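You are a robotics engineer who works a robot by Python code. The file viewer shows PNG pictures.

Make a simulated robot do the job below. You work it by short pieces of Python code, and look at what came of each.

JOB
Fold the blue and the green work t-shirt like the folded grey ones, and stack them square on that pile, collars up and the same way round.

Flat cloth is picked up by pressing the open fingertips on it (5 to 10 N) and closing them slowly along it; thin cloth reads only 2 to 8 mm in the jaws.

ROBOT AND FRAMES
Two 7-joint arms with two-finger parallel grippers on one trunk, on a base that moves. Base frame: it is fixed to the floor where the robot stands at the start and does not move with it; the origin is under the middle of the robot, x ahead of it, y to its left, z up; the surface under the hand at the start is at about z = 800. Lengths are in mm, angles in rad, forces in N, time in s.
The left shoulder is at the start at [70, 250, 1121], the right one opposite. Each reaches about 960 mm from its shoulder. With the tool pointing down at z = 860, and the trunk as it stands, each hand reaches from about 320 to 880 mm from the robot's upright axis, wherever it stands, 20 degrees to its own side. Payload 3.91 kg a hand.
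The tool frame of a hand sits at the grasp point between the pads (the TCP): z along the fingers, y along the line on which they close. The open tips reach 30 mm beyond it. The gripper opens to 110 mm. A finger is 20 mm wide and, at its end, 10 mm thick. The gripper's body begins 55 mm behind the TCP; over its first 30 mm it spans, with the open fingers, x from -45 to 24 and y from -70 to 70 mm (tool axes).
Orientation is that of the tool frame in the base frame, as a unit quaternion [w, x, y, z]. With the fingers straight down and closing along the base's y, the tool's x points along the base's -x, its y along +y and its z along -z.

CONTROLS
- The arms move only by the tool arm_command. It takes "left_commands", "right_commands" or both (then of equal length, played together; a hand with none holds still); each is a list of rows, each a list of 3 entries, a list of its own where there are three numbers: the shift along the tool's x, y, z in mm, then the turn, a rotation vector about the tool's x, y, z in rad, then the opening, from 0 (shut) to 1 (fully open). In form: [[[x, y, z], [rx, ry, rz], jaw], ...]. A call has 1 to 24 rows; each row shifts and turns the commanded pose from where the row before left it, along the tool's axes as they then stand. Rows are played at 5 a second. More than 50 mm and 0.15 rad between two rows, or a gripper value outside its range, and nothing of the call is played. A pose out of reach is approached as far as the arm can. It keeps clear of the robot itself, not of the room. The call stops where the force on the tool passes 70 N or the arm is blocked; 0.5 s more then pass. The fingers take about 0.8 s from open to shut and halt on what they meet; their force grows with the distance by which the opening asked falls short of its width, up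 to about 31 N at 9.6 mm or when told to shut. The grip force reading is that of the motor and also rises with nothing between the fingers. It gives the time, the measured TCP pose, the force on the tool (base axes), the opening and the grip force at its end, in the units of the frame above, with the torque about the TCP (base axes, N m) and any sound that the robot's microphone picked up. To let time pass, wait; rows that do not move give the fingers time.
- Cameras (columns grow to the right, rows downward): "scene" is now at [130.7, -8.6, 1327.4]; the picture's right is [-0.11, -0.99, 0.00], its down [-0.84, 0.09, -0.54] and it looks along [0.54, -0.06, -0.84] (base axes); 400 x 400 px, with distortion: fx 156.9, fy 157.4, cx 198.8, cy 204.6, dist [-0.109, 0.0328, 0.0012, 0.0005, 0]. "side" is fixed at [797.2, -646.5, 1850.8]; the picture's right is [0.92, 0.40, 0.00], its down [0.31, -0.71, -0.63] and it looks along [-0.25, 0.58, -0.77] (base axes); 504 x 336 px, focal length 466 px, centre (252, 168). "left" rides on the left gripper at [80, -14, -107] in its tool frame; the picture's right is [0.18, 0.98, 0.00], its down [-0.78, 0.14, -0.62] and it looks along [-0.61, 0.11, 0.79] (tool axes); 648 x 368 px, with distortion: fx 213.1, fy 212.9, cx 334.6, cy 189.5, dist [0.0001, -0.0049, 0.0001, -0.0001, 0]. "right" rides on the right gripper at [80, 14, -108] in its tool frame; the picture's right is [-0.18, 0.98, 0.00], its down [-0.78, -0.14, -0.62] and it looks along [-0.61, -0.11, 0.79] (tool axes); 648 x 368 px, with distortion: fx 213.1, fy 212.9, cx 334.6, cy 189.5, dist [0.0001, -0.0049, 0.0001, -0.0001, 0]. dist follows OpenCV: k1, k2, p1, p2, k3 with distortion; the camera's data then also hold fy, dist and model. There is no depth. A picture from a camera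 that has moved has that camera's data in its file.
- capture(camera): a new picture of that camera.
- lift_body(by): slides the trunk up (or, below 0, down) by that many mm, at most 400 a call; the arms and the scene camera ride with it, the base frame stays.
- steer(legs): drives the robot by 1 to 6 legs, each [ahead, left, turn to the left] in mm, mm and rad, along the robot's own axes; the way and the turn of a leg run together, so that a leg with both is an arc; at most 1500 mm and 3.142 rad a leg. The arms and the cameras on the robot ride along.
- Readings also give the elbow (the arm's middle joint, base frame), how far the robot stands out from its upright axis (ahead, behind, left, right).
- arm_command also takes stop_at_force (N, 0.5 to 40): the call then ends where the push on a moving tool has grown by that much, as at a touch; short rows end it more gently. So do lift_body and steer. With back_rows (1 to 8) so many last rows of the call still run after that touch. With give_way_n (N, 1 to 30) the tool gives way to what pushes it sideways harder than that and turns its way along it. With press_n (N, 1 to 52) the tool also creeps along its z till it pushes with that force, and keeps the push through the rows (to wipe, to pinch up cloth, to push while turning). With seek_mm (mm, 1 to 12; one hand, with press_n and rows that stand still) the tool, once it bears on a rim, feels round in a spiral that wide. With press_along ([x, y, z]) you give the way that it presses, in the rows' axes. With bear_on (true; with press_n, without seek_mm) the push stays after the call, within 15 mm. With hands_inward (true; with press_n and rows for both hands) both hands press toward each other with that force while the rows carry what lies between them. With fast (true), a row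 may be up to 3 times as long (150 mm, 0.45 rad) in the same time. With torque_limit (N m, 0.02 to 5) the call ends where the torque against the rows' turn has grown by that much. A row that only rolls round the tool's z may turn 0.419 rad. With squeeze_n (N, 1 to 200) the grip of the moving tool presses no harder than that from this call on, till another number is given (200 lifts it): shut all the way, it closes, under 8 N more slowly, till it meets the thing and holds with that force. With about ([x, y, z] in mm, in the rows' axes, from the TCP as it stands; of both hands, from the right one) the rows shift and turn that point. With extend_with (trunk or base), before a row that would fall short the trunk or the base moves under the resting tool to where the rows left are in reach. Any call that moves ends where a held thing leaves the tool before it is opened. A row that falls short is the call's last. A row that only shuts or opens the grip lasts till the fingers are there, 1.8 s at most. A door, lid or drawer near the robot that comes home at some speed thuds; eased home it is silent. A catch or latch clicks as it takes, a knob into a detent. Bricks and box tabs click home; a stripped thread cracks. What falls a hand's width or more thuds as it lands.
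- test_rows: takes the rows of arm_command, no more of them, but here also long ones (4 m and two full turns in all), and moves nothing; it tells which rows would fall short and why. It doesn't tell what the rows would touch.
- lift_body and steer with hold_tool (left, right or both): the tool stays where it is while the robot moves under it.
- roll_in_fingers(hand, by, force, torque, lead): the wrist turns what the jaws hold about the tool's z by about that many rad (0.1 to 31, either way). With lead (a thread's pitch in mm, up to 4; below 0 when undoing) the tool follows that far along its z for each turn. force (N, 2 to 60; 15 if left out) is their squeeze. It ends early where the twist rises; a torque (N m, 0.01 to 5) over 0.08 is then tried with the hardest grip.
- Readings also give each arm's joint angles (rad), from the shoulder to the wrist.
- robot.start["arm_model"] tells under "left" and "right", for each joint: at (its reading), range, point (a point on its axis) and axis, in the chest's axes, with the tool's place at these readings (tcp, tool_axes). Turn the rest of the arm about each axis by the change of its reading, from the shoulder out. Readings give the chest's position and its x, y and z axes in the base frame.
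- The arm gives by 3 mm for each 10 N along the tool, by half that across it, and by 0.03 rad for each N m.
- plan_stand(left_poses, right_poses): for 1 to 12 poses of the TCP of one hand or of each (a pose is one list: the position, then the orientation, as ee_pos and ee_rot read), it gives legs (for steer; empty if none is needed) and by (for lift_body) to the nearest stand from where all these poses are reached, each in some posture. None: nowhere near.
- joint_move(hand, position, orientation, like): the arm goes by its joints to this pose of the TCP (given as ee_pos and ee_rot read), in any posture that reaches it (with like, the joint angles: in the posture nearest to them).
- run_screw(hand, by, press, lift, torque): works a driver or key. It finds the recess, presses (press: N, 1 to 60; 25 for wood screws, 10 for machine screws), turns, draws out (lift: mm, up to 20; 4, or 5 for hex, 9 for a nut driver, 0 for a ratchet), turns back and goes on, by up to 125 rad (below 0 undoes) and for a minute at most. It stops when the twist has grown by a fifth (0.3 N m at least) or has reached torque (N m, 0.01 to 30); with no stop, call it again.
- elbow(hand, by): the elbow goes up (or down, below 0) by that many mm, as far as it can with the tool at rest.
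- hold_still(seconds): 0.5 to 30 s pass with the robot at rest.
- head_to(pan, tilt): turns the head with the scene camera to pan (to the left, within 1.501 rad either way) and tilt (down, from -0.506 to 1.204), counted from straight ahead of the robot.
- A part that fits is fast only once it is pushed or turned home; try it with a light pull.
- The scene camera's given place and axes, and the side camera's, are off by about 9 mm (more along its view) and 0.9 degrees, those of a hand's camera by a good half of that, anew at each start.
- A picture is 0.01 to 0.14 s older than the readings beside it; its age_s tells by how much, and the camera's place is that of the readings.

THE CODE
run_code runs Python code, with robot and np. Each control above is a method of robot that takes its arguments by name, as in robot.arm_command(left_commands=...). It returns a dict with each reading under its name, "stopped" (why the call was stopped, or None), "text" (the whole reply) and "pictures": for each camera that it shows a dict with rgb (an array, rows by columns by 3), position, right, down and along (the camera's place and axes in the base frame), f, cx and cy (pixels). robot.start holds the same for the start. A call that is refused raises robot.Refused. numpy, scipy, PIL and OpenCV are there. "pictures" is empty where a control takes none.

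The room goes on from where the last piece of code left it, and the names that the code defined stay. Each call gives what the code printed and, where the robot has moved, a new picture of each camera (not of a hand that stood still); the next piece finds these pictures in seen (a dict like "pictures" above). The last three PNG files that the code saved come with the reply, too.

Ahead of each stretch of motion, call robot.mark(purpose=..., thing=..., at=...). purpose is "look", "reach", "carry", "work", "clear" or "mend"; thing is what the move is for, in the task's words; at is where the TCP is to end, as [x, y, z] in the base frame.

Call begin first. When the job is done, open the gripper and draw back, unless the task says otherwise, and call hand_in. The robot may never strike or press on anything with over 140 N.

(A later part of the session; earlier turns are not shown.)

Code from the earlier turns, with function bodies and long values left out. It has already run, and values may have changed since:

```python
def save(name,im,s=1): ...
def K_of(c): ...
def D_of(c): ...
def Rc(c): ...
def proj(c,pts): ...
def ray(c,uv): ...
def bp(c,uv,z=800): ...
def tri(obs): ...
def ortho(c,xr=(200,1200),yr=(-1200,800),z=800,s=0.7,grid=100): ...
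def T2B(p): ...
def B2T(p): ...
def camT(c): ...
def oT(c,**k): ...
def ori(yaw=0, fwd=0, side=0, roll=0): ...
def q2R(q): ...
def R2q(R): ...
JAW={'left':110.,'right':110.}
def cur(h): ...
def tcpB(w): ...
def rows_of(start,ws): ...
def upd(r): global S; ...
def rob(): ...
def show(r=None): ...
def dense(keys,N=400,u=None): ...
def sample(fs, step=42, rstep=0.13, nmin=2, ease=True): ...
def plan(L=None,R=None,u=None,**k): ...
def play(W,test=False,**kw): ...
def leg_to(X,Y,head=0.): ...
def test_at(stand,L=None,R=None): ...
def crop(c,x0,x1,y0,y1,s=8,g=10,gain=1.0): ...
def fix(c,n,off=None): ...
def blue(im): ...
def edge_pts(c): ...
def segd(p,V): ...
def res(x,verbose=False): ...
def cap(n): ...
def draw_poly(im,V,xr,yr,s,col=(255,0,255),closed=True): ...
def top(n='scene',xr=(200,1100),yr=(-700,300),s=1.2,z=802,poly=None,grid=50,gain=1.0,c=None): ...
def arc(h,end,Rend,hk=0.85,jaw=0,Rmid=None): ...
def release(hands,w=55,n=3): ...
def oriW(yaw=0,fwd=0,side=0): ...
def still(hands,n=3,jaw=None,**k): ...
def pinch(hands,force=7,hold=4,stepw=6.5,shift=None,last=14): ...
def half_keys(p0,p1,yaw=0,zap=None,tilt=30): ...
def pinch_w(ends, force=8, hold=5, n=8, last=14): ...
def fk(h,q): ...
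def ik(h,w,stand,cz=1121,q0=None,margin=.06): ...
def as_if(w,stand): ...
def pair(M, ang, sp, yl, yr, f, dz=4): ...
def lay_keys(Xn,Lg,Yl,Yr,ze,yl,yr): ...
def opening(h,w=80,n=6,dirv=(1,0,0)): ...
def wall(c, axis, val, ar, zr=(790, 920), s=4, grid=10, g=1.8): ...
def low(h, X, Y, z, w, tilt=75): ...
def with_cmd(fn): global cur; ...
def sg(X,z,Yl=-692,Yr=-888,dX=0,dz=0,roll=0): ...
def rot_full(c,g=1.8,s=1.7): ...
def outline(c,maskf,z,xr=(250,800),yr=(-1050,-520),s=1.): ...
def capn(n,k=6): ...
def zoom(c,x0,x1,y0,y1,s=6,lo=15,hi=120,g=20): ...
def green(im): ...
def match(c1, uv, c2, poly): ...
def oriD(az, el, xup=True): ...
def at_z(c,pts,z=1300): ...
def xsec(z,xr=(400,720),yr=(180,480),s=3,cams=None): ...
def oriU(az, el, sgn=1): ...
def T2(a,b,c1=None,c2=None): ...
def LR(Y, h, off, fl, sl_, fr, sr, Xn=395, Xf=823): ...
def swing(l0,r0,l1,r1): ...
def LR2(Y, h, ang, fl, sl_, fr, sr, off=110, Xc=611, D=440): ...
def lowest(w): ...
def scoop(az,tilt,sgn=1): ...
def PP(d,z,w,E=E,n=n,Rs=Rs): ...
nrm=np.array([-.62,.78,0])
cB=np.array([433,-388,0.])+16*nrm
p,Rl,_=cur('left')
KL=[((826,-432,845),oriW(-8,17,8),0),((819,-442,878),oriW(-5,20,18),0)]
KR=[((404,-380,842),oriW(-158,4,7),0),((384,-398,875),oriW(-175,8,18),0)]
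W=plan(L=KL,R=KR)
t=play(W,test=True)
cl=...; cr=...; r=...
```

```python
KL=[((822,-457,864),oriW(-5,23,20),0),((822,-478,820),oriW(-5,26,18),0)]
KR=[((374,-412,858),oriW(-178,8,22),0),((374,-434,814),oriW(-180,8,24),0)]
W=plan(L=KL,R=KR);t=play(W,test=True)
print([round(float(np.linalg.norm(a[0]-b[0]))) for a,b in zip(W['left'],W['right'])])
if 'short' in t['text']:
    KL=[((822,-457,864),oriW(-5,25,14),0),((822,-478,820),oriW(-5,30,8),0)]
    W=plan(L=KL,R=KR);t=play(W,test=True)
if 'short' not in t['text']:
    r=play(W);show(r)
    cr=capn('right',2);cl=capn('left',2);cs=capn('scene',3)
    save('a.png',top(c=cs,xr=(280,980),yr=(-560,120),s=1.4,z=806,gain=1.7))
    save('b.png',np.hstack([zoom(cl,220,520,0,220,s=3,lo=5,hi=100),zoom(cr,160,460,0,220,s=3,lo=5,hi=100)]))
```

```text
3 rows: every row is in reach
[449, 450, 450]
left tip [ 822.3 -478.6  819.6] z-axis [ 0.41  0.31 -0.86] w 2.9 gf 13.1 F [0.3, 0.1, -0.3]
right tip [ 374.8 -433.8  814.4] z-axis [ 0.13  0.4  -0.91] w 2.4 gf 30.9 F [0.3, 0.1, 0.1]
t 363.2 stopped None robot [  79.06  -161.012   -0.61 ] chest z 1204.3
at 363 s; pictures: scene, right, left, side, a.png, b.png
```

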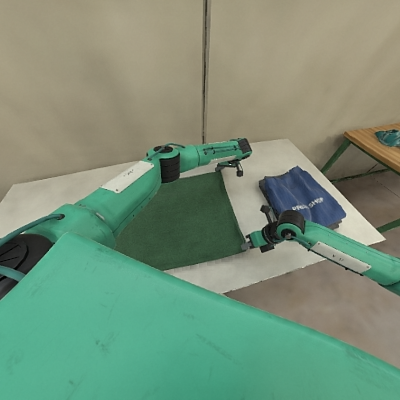

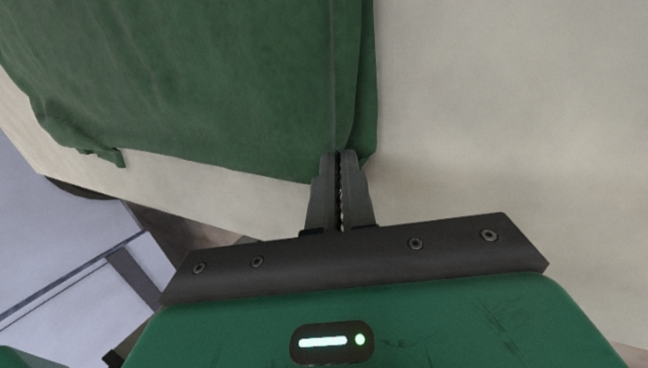

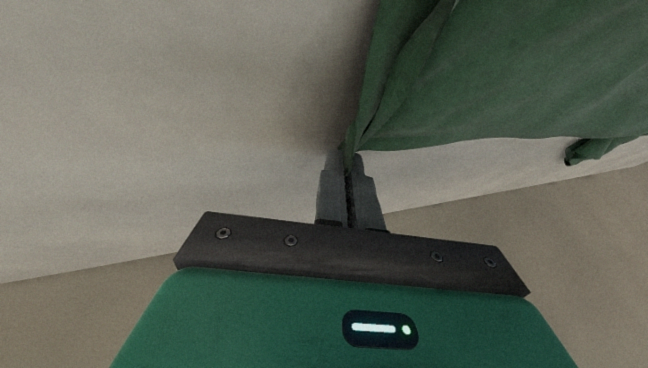

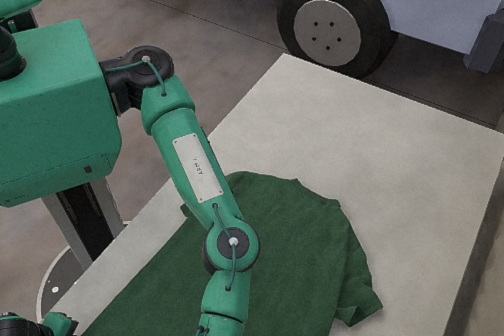

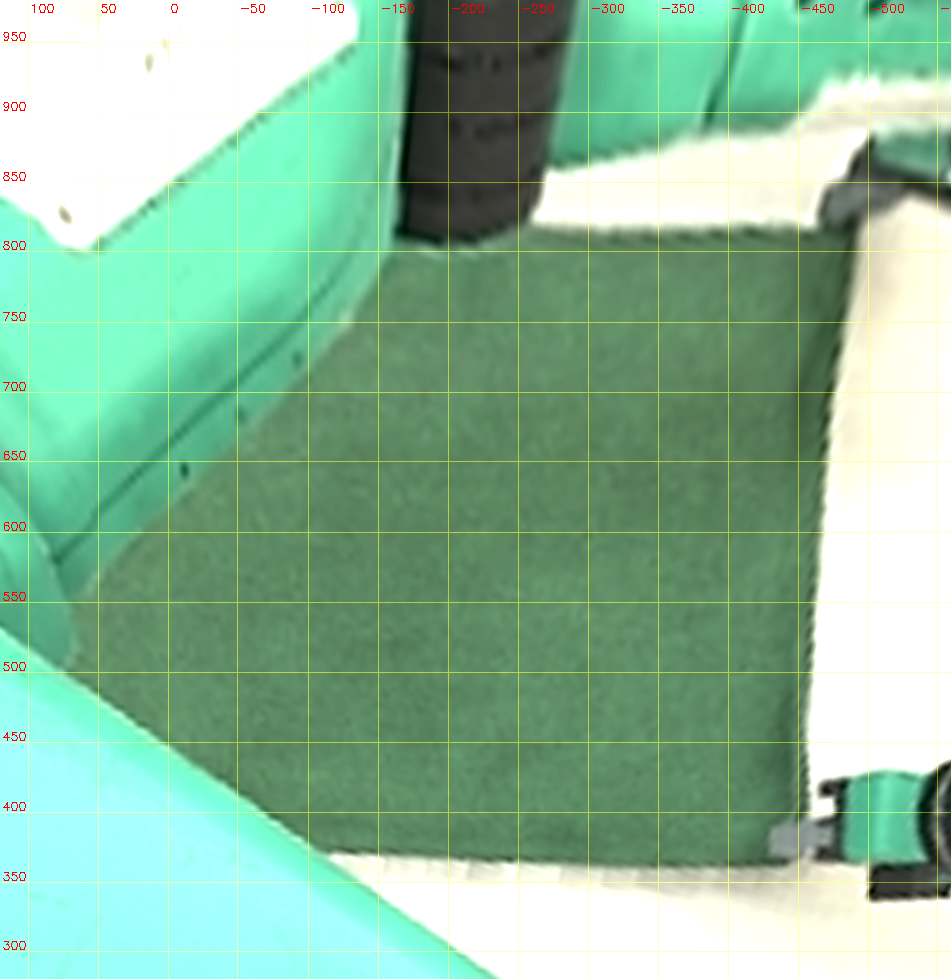

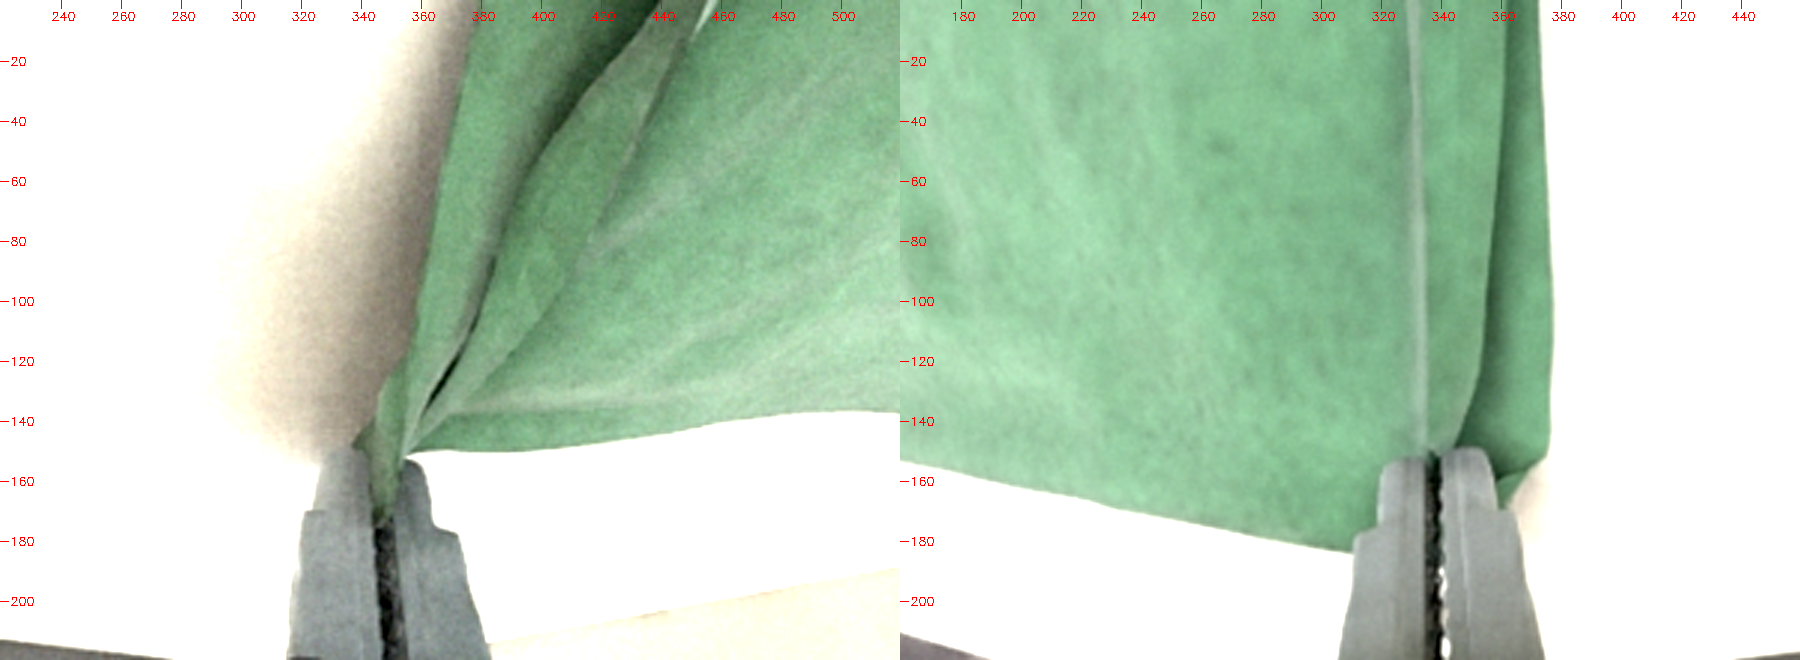

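```python
pl,Rl,_=cur('left');pr,Rr,_=cur('right')
r=play(plan(L=[((827,-478,815),oriW(-5,26,19),0)],R=[((371,-445,809),oriW(-180,6,16),0)]))
show(r)
pl,Rl,_=cur('left');pr,Rr,_=cur('right')
robot.mark(purpose='clear',thing='green t-shirt',at=tcpB(((360,-430,880),oriW(-130,0,0),34)))
W={'left':[(pl+[0,-2,1],Rl,12),(pl+[0,-5,4],Rl,26),(pl+[3,-6,8],Rl,32)],'right':[(pr+[0,-3,1],Rr,12),(pr+[0,-8,3],Rr,24),(pr+[0,-11,6],Rr,28)]}
r=play(W)
KL=[((822,-488,850),oriW(-8,26,14),34),((780,-450,915),oriW(-20,22,0),34)]
KR=[((368,-460,840),oriW(-172,4,10),30),((362,-440,885),oriW(-140,0,0),34)]
W=plan(L=KL,R=KR);t=play(W,test=True)
if 'short' not in t['text']:
    r=play(W);show(r)
    cr=capn('right',3);cl=capn('left',3);cs=capn('scene',3);cd=capn('side',3)
    save('a.png',np.hstack([top(c=c,xr=(280,980),yr=(-560,300),s=1.0,z=805,gain=1.7) for c in(cs,cd)]))
    save('b.png',np.hstack([top(c=cl,xr=(660,880),yr=(-540,-320),s=3.5,z=806,grid=20,gain=2.2),top(c=cr,xr=(320,540),yr=(-520,-300),s=3.5,z=804,grid=20,gain=2.2)]))
```

```text
left tip [ 827.  -477.6  815.2] z-axis [ 0.41  0.33 -0.85] w 2.9 gf 12.1 F [0.3, -0.1, 0.1]
right tip [ 371.2 -444.8  809.9] z-axis [ 0.1   0.28 -0.96] w 2.4 gf 30.7 F [0.7, 0.2, 0.3]
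t 364.3 stopped None robot [  79.06  -161.012   -0.61 ] chest z 1204.0
7 rows: every row is in reach
left tip [ 780.5 -449.3  915.8] z-axis [ 0.38 -0.01 -0.93] w 35.2 gf 0.1 F [0.2, -0.5, -0.1]
right tip [ 360.9 -438.7  884.4] z-axis [-0. -0. -1.] w 33.7 gf 0.1 F [0.0, -0.3, 0.2]
t 368.7 stopped None robot [  79.06  -161.012   -0.61 ] chest z 1204.2
at 369 s; pictures: scene, right, left, side, a.png, b.png
```

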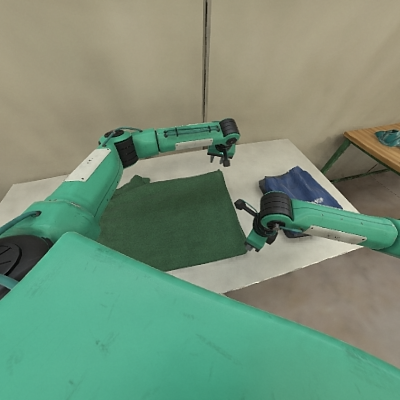

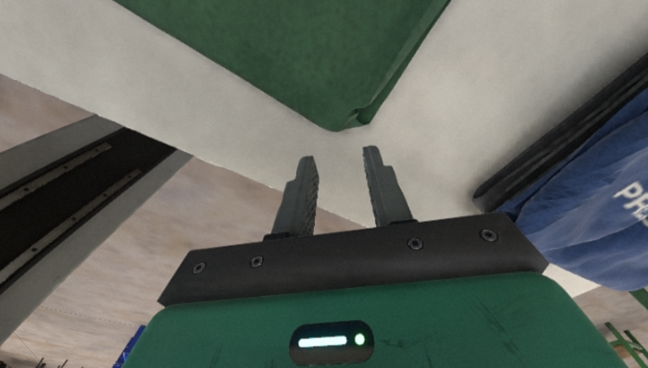

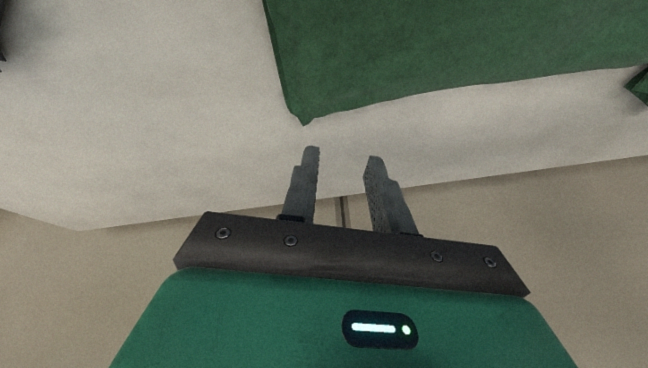

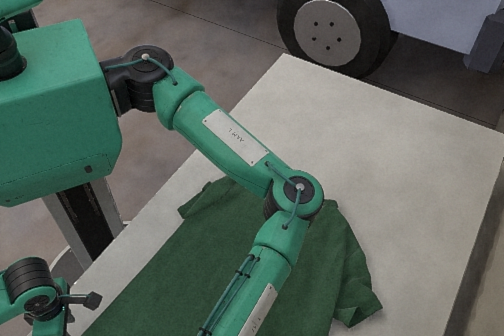

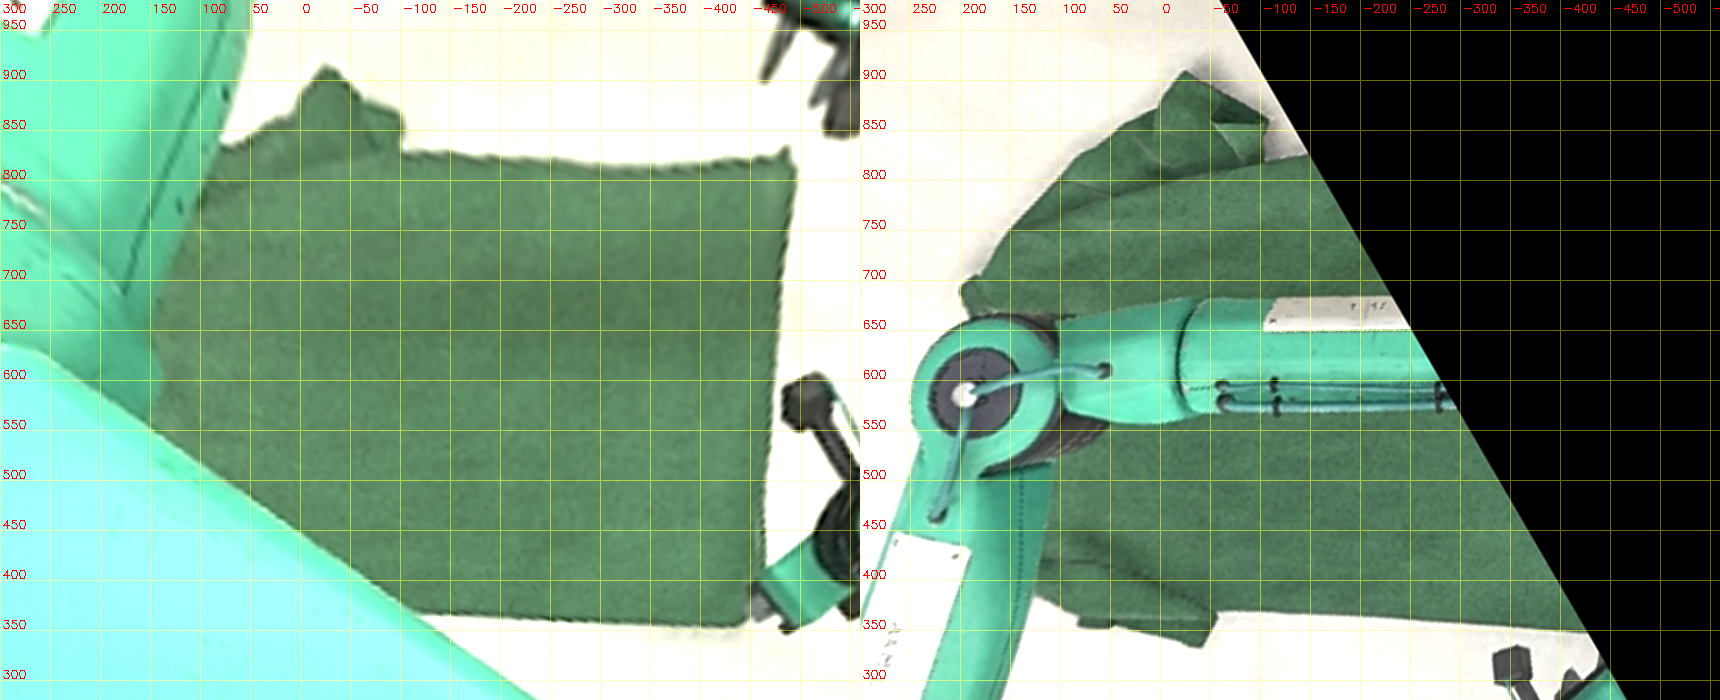

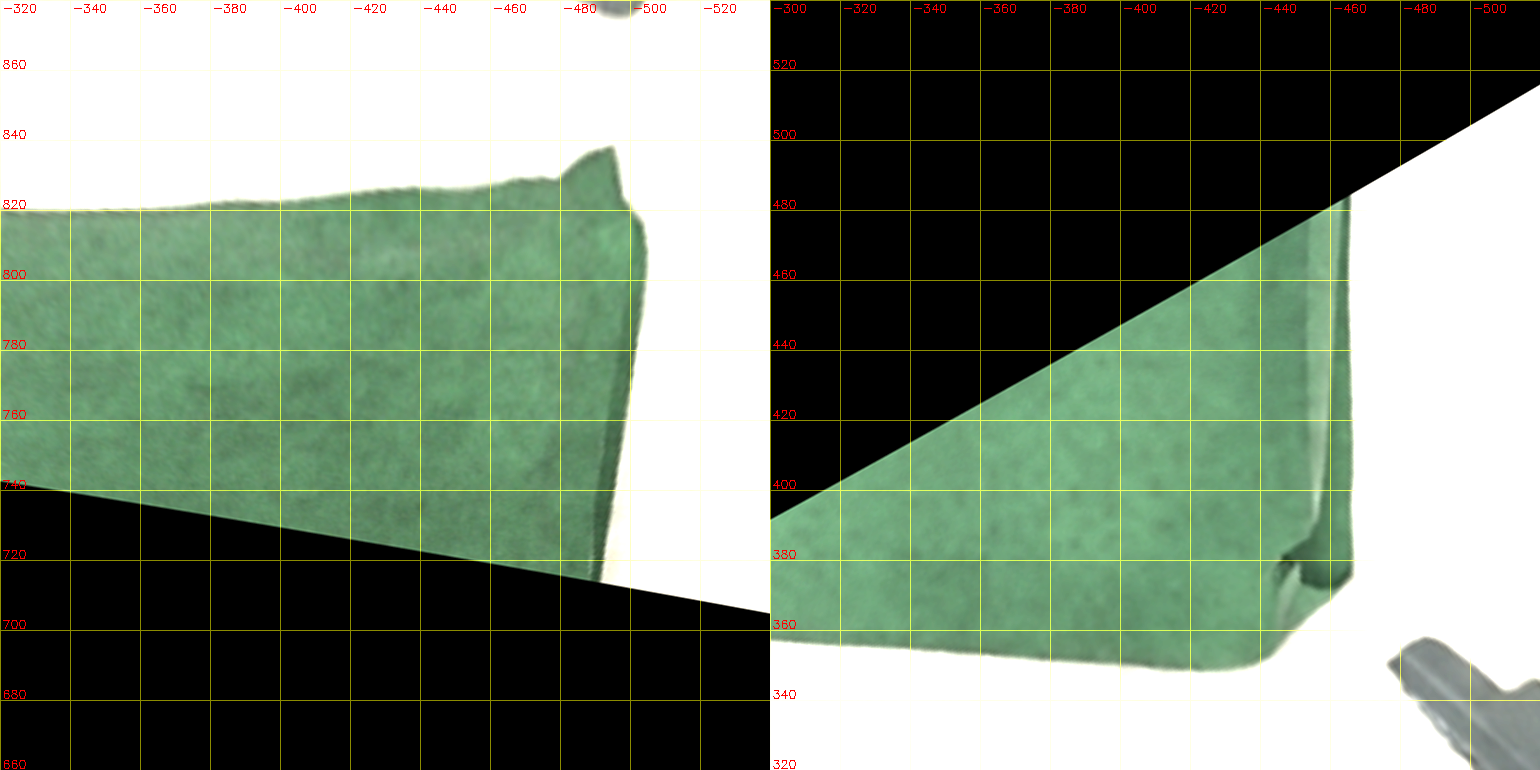

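```python
robot.mark(purpose='reach',thing='green t-shirt, near sleeve',at=tcpB(((345,20,806),oriW(-90,0,0),30)))
r=upd(robot.steer(legs=[leg_to(-75,-205,0)]));show(r)
r=upd(robot.head_to(pan=0.0,tilt=0.95))
KL=[((500,0,930),oriW(-45,8,0),30),((335,25,885),oriW(-92,0,0),26)]
KR=[((345,-345,890),oriW(-100,0,0),34),((366,-420,880),oriW(-93,0,0),34)]
W=plan(L=KL,R=KR);t=play(W,test=True)
if 'short' not in t['text']:
    r=play(W);show(r)
    cr=capn('right',3);cl=capn('left',4);cs=capn('scene',4);cd=capn('side',4)
    save('a.png',np.hstack([top(c=c,xr=(240,980),yr=(-560,300),s=1.0,z=805,gain=1.7) for c in(cs,cd)]))
    save('b.png',top(c=cl,xr=(280,480),yr=(-100,180),s=4.5,z=806,grid=20,gain=2.2))
    save('c.png',zoom(cl,200,520,0,220,s=4,lo=5,hi=100))
```

```text
left tip [668.8 -43.7 914.3] z-axis [ 0.31  0.21 -0.93] w 35.2 gf 0.0 F [0.3, -0.4, 0.1]
right tip [ 318.3 -274.5  883.8] z-axis [-0. -0. -1.] w 33.7 gf 0.0 F [0.4, 0.0, 0.0]
t 370.9 stopped None robot [-6.65170e+01 -2.05813e+02  1.00000e-03] chest z 1204.2
16 rows: every row is in reach
left tip [334.7  25.4 884.4] z-axis [ 0. -0. -1.] w 26.2 gf 0.1 F [0.7, -0.3, 0.4]
right tip [ 366.2 -420.   880.3] z-axis [ 0.   -0.01 -1.  ] w 33.7 gf 0.1 F [0.3, 0.1, 0.1]
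t 375.9 stopped None robot [-6.65060e+01 -2.05912e+02  1.00000e-03] chest z 1204.7
at 376 s; pictures: scene, right, left, side, a.png, b.png, c.png
```

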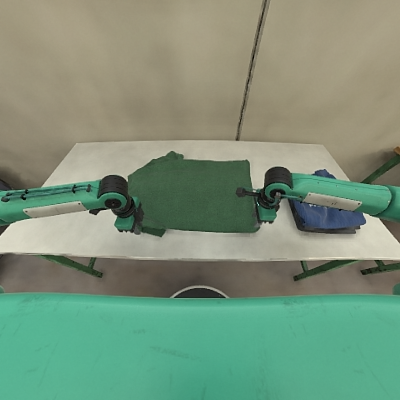

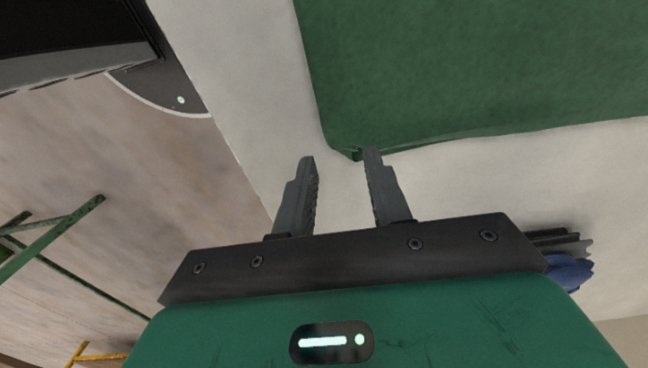

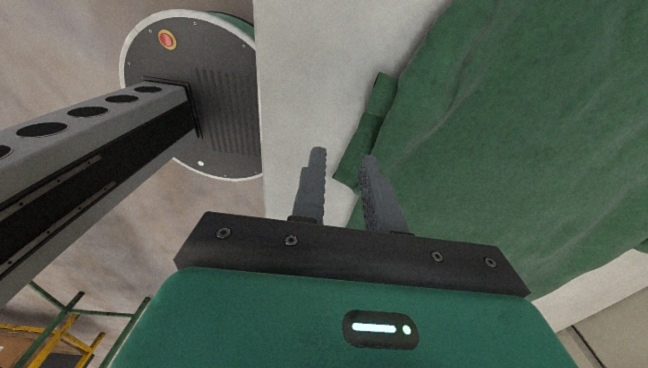

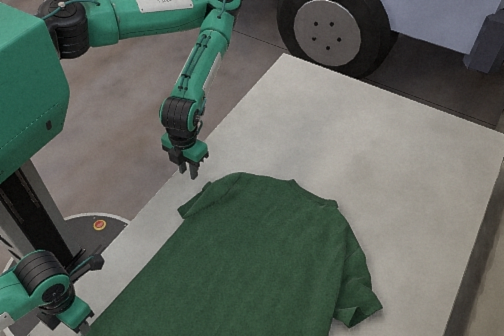

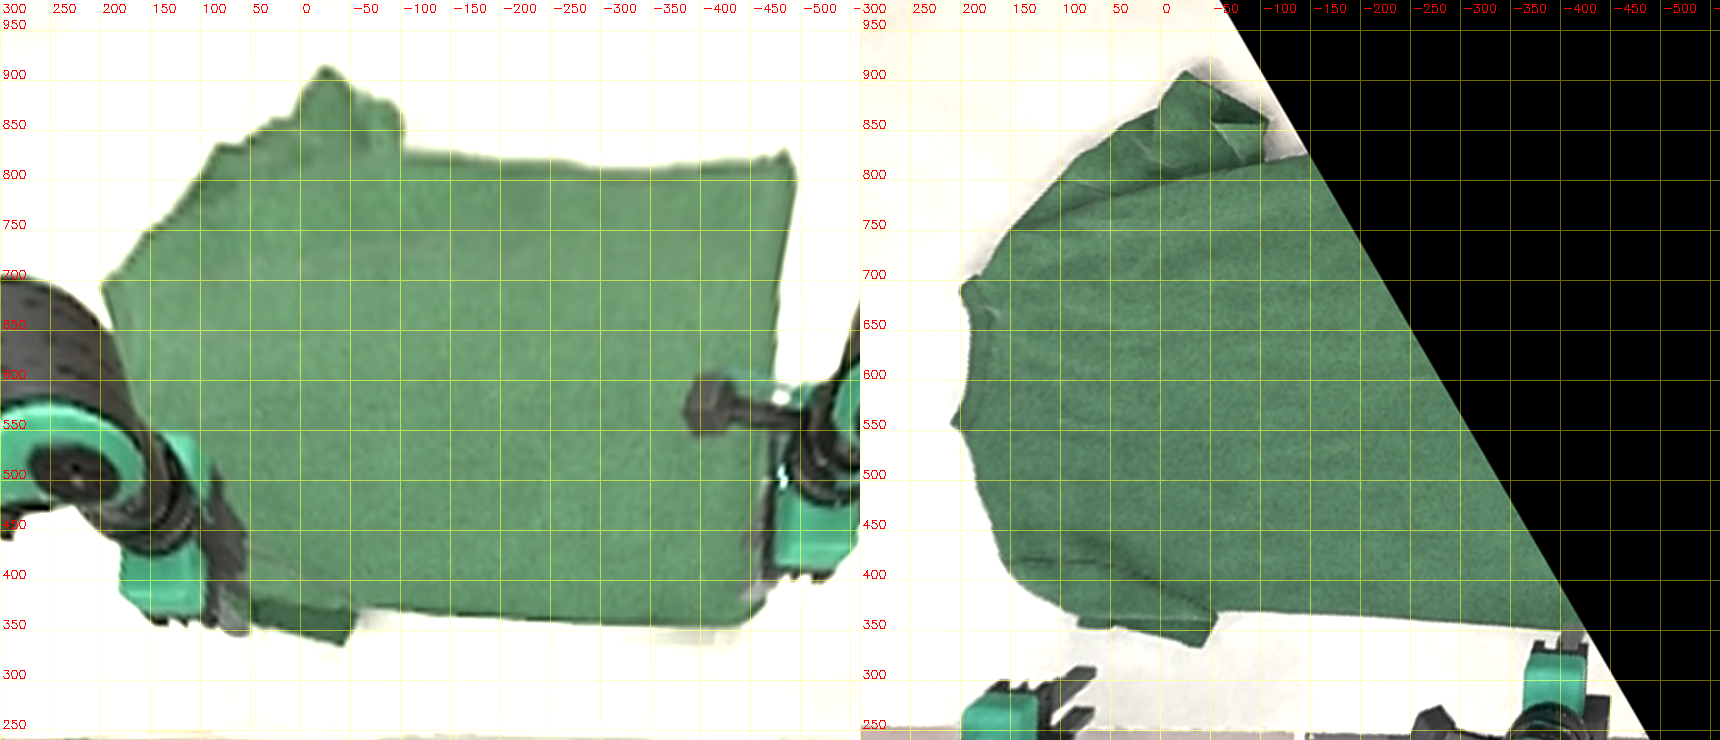

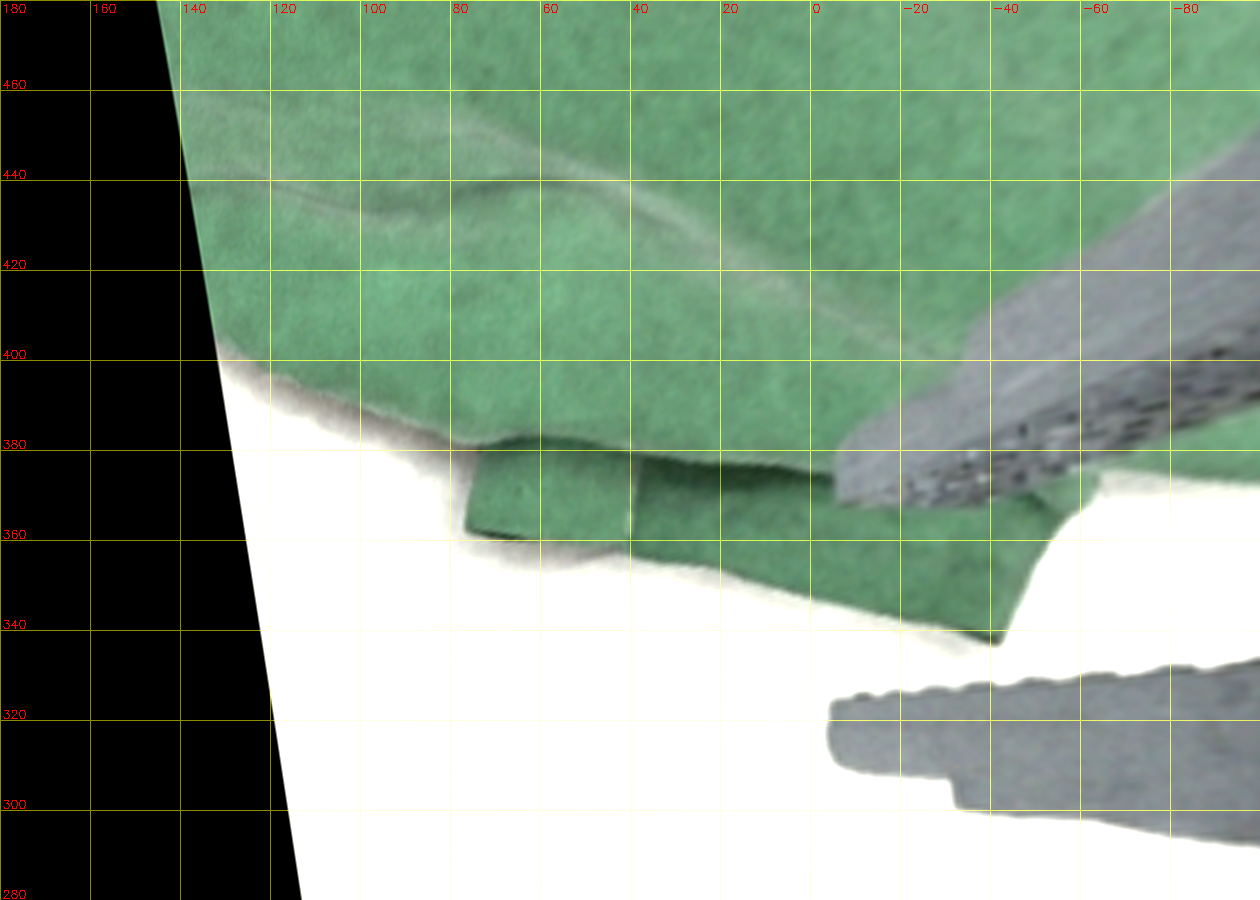

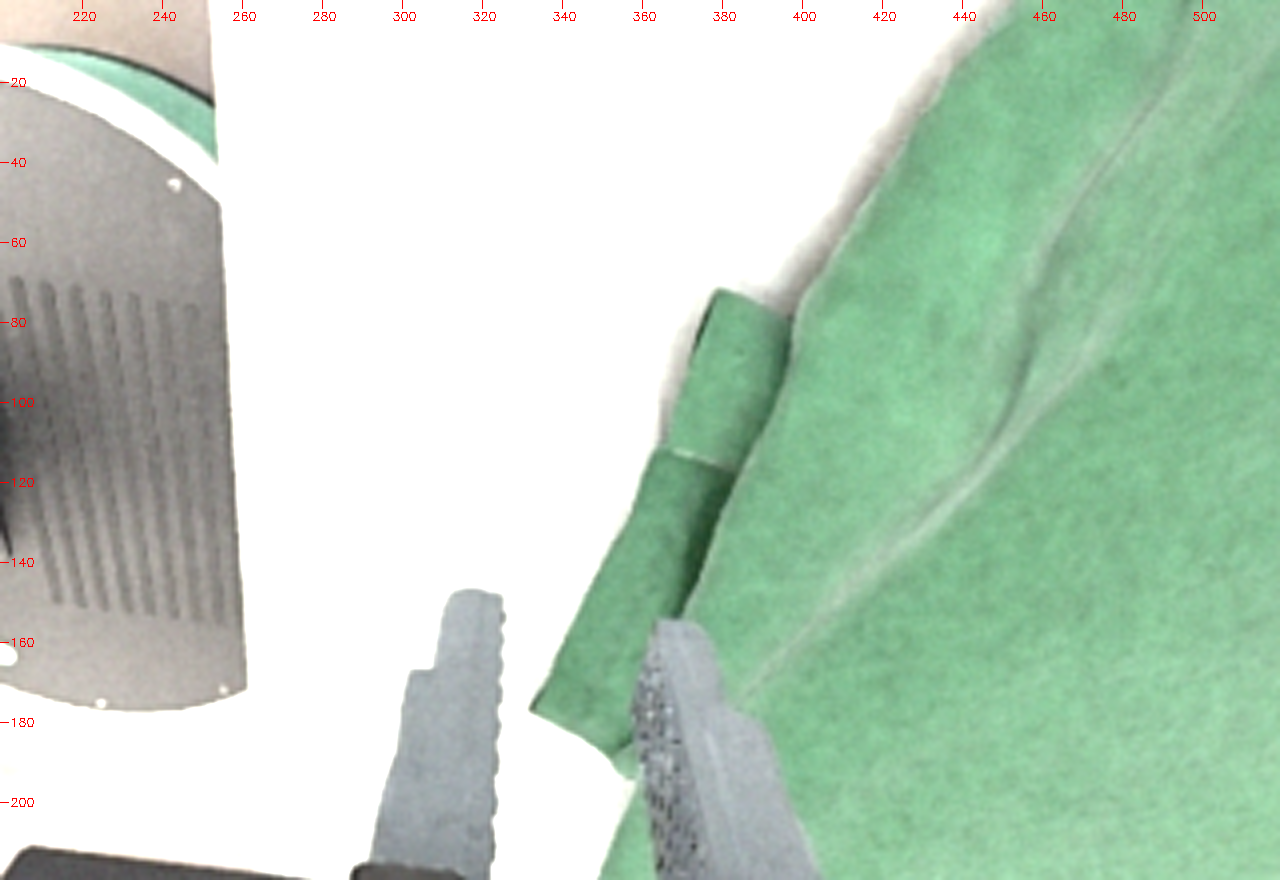

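```python
def inner(P,yaw,w,z):
    R_=oriW(yaw,0,0);return (np.array([P[0],P[1],z],float)-R_[:,1]*(w/2+5),R_,w)
w0=inner((366,22),-100,28,812)
robot.mark(purpose='work',thing='green t-shirt, near sleeve',at=tcpB(inner((312,6),-70,28,806)))
r=play(plan(L=[inner((362,22),-98,28,840),w0]));show(r)
def press_path(h,ws,force,hold=3):
    p0,Ra,j0=cur(h);ws=[(p0,Ra,j0)]*hold+[(np.array([w[0][0],w[0][1],p0[2]]),w[1],w[2]) for w in ws]
    rows=[[[0. if abs(v)<1e-6 else v for v in a],[0. if abs(v)<1e-8 else v for v in b],j] for a,b,j in rows_of((p0,Ra,j0),ws)]
    r=upd(robot.arm_command(press_n=force,**{h+'_commands':rows}));JAW[h]=ws[-1][2];return r
ws=[inner(np.array([366,22])+np.array([-56,-14])*s+np.array([0,3])*np.sin(np.pi*s),-100+30*s,28,806) for s in np.linspace(0,1,8)[1:]]
r=press_path('left',ws,4);show(r)
cl=capn('left',3);cd=capn('side',3)
save('a.png',top(c=cd,xr=(240,560),yr=(-150,250),s=2.5,z=805,gain=1.7))
save('c.png',zoom(cl,200,520,0,220,s=4,lo=5,hi=100))
```

```text
left tip [347.8  25.5 812.5] z-axis [ 0.  0. -1.] w 29.2 gf 0.0 F [0.7, -0.4, 0.3]
right tip [ 366.  -419.8  880.6] z-axis [ 0. -0. -1.] w 33.7 gf 0.1 F [0.2, 0.0, 0.1]
t 377.0 stopped None robot [-6.65060e+01 -2.05912e+02  1.00000e-03] chest z 1204.8
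left tip [2.921e+02 7.000e-01 8.049e+02] z-axis [ 0.  0. -1.] w 29.2 gf 0.8 F [1.2, -0.8, 3.9]
right tip [ 366.  -420.1  880.3] z-axis [ 0. -0. -1.] w 33.7 gf 0.1 F [0.3, 0.1, 0.0]
t 379.5 stopped None robot [-6.65170e+01 -2.05813e+02  1.00000e-03] chest z 1204.7
at 379 s; pictures: scene, left, side, a.png, c.png
```

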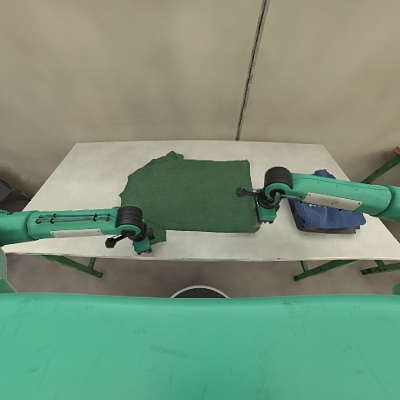

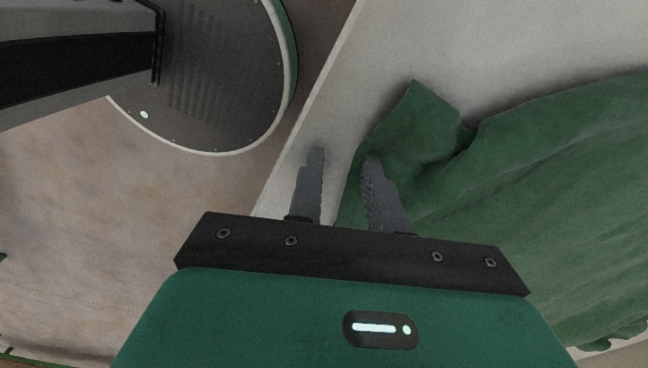

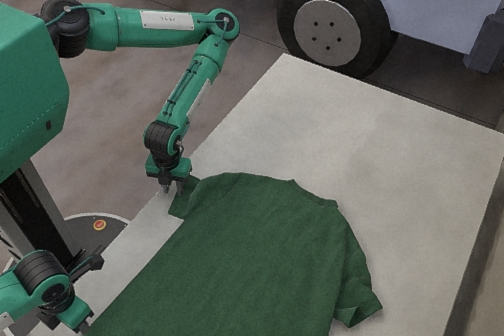

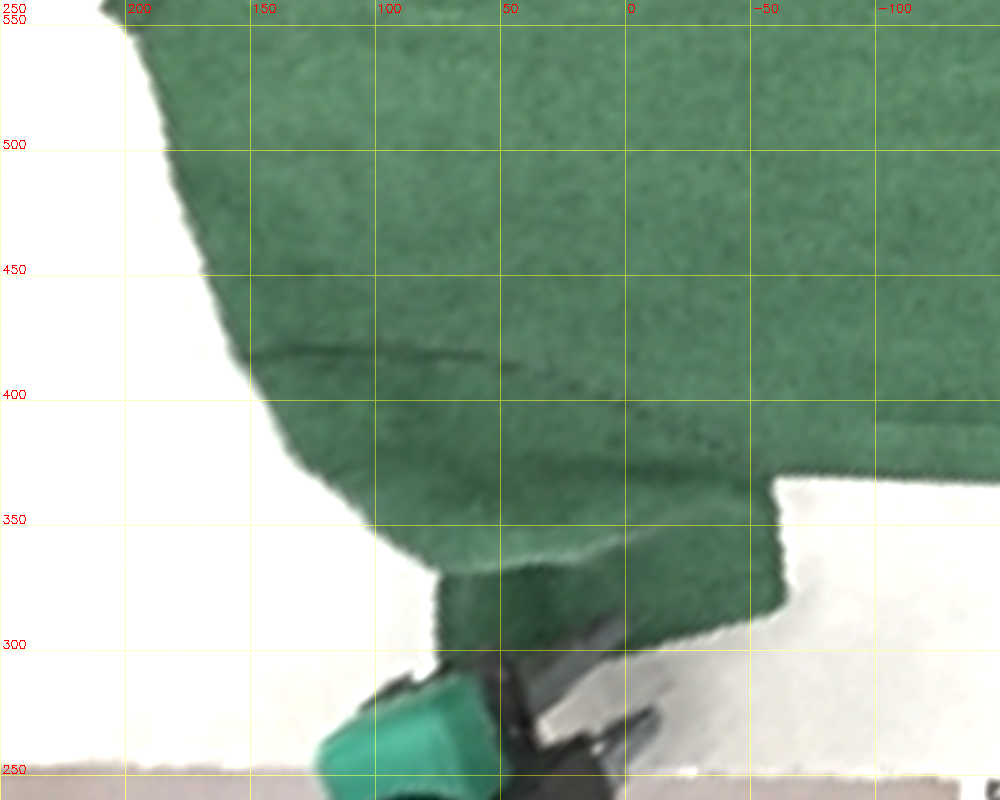

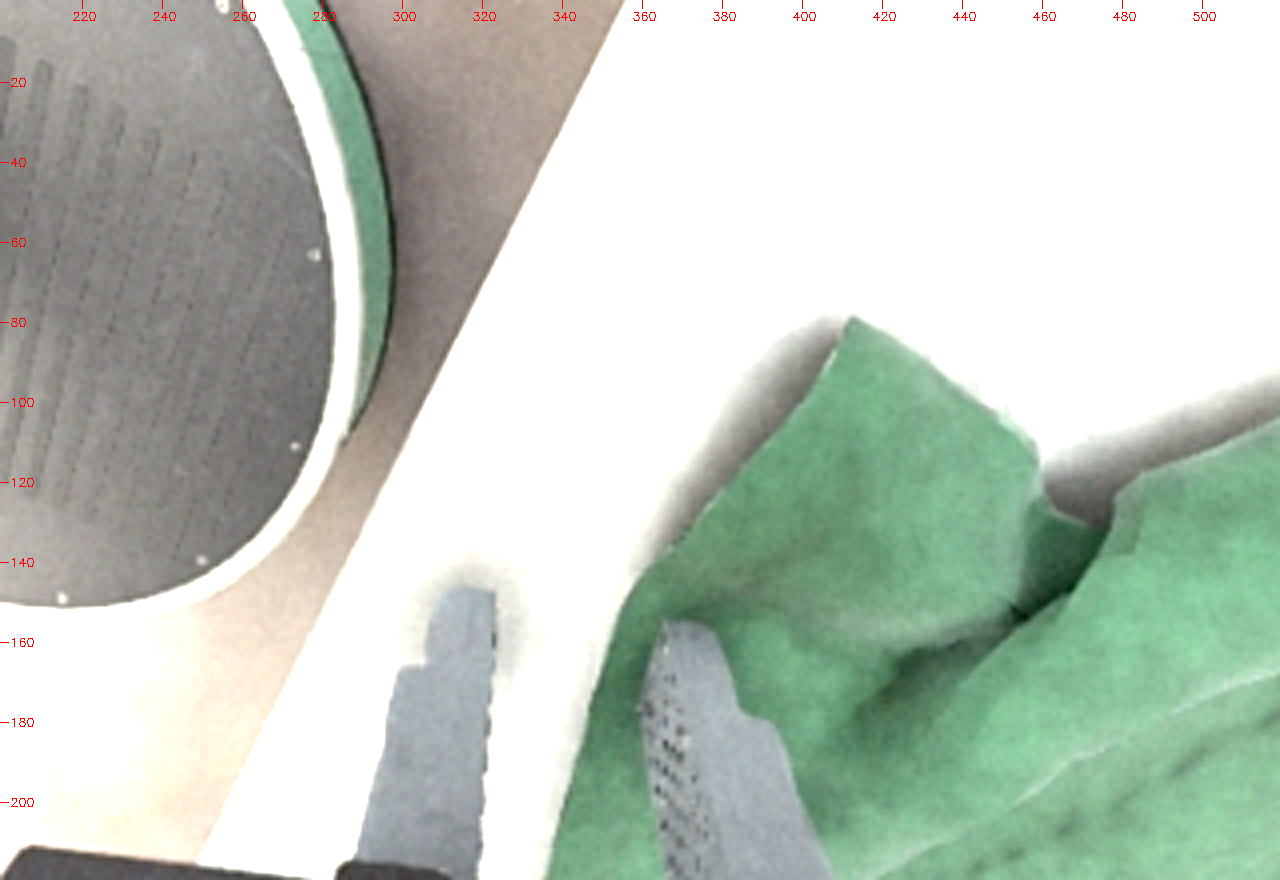

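```python
robot.mark(purpose='reach',thing='green t-shirt, near sleeve and hem corner',at=tcpB(((312,42,806),oriW(-76,0,0),34)))
KL=[((293,4,828),oriW(-71,0,0),30),((305,36,850),oriW(-76,0,0),34)]
KR=[((368,-421,862),oriW(-93,0,0),34),((370,-422,845),oriW(-93,0,0),34)]
r=play(plan(L=KL,R=KR));show(r)
cr=capn('right',3);cl=capn('left',4);cd=capn('side',4)
save('a.png',top(c=cd,xr=(240,560),yr=(-150,250),s=2.5,z=805,gain=1.7))
save('b.png',np.hstack([top(c=cl,xr=(250,430),yr=(-40,140),s=4.5,z=808,grid=10,gain=2.2),top(c=cr,xr=(310,490),yr=(-490,-310),s=4.5,z=803,grid=10,gain=2.2)]))
save('c.png',zoom(cl,260,520,0,220,s=4,lo=5,hi=100))
```

```text
left tip [305.  36. 849.] z-axis [-0.  0. -1.] w 34.2 gf 0.1 F [0.6, -0.2, 0.2]
right tip [ 370.2 -421.6  844.9] z-axis [-0.  0. -1.] w 33.7 gf 0.0 F [0.4, 0.0, 0.3]
t 380.6 stopped None robot [-6.65060e+01 -2.05912e+02  1.00000e-03] chest z 1203.5
at 381 s; pictures: scene, right, left, side, a.png, b.png, c.png
```

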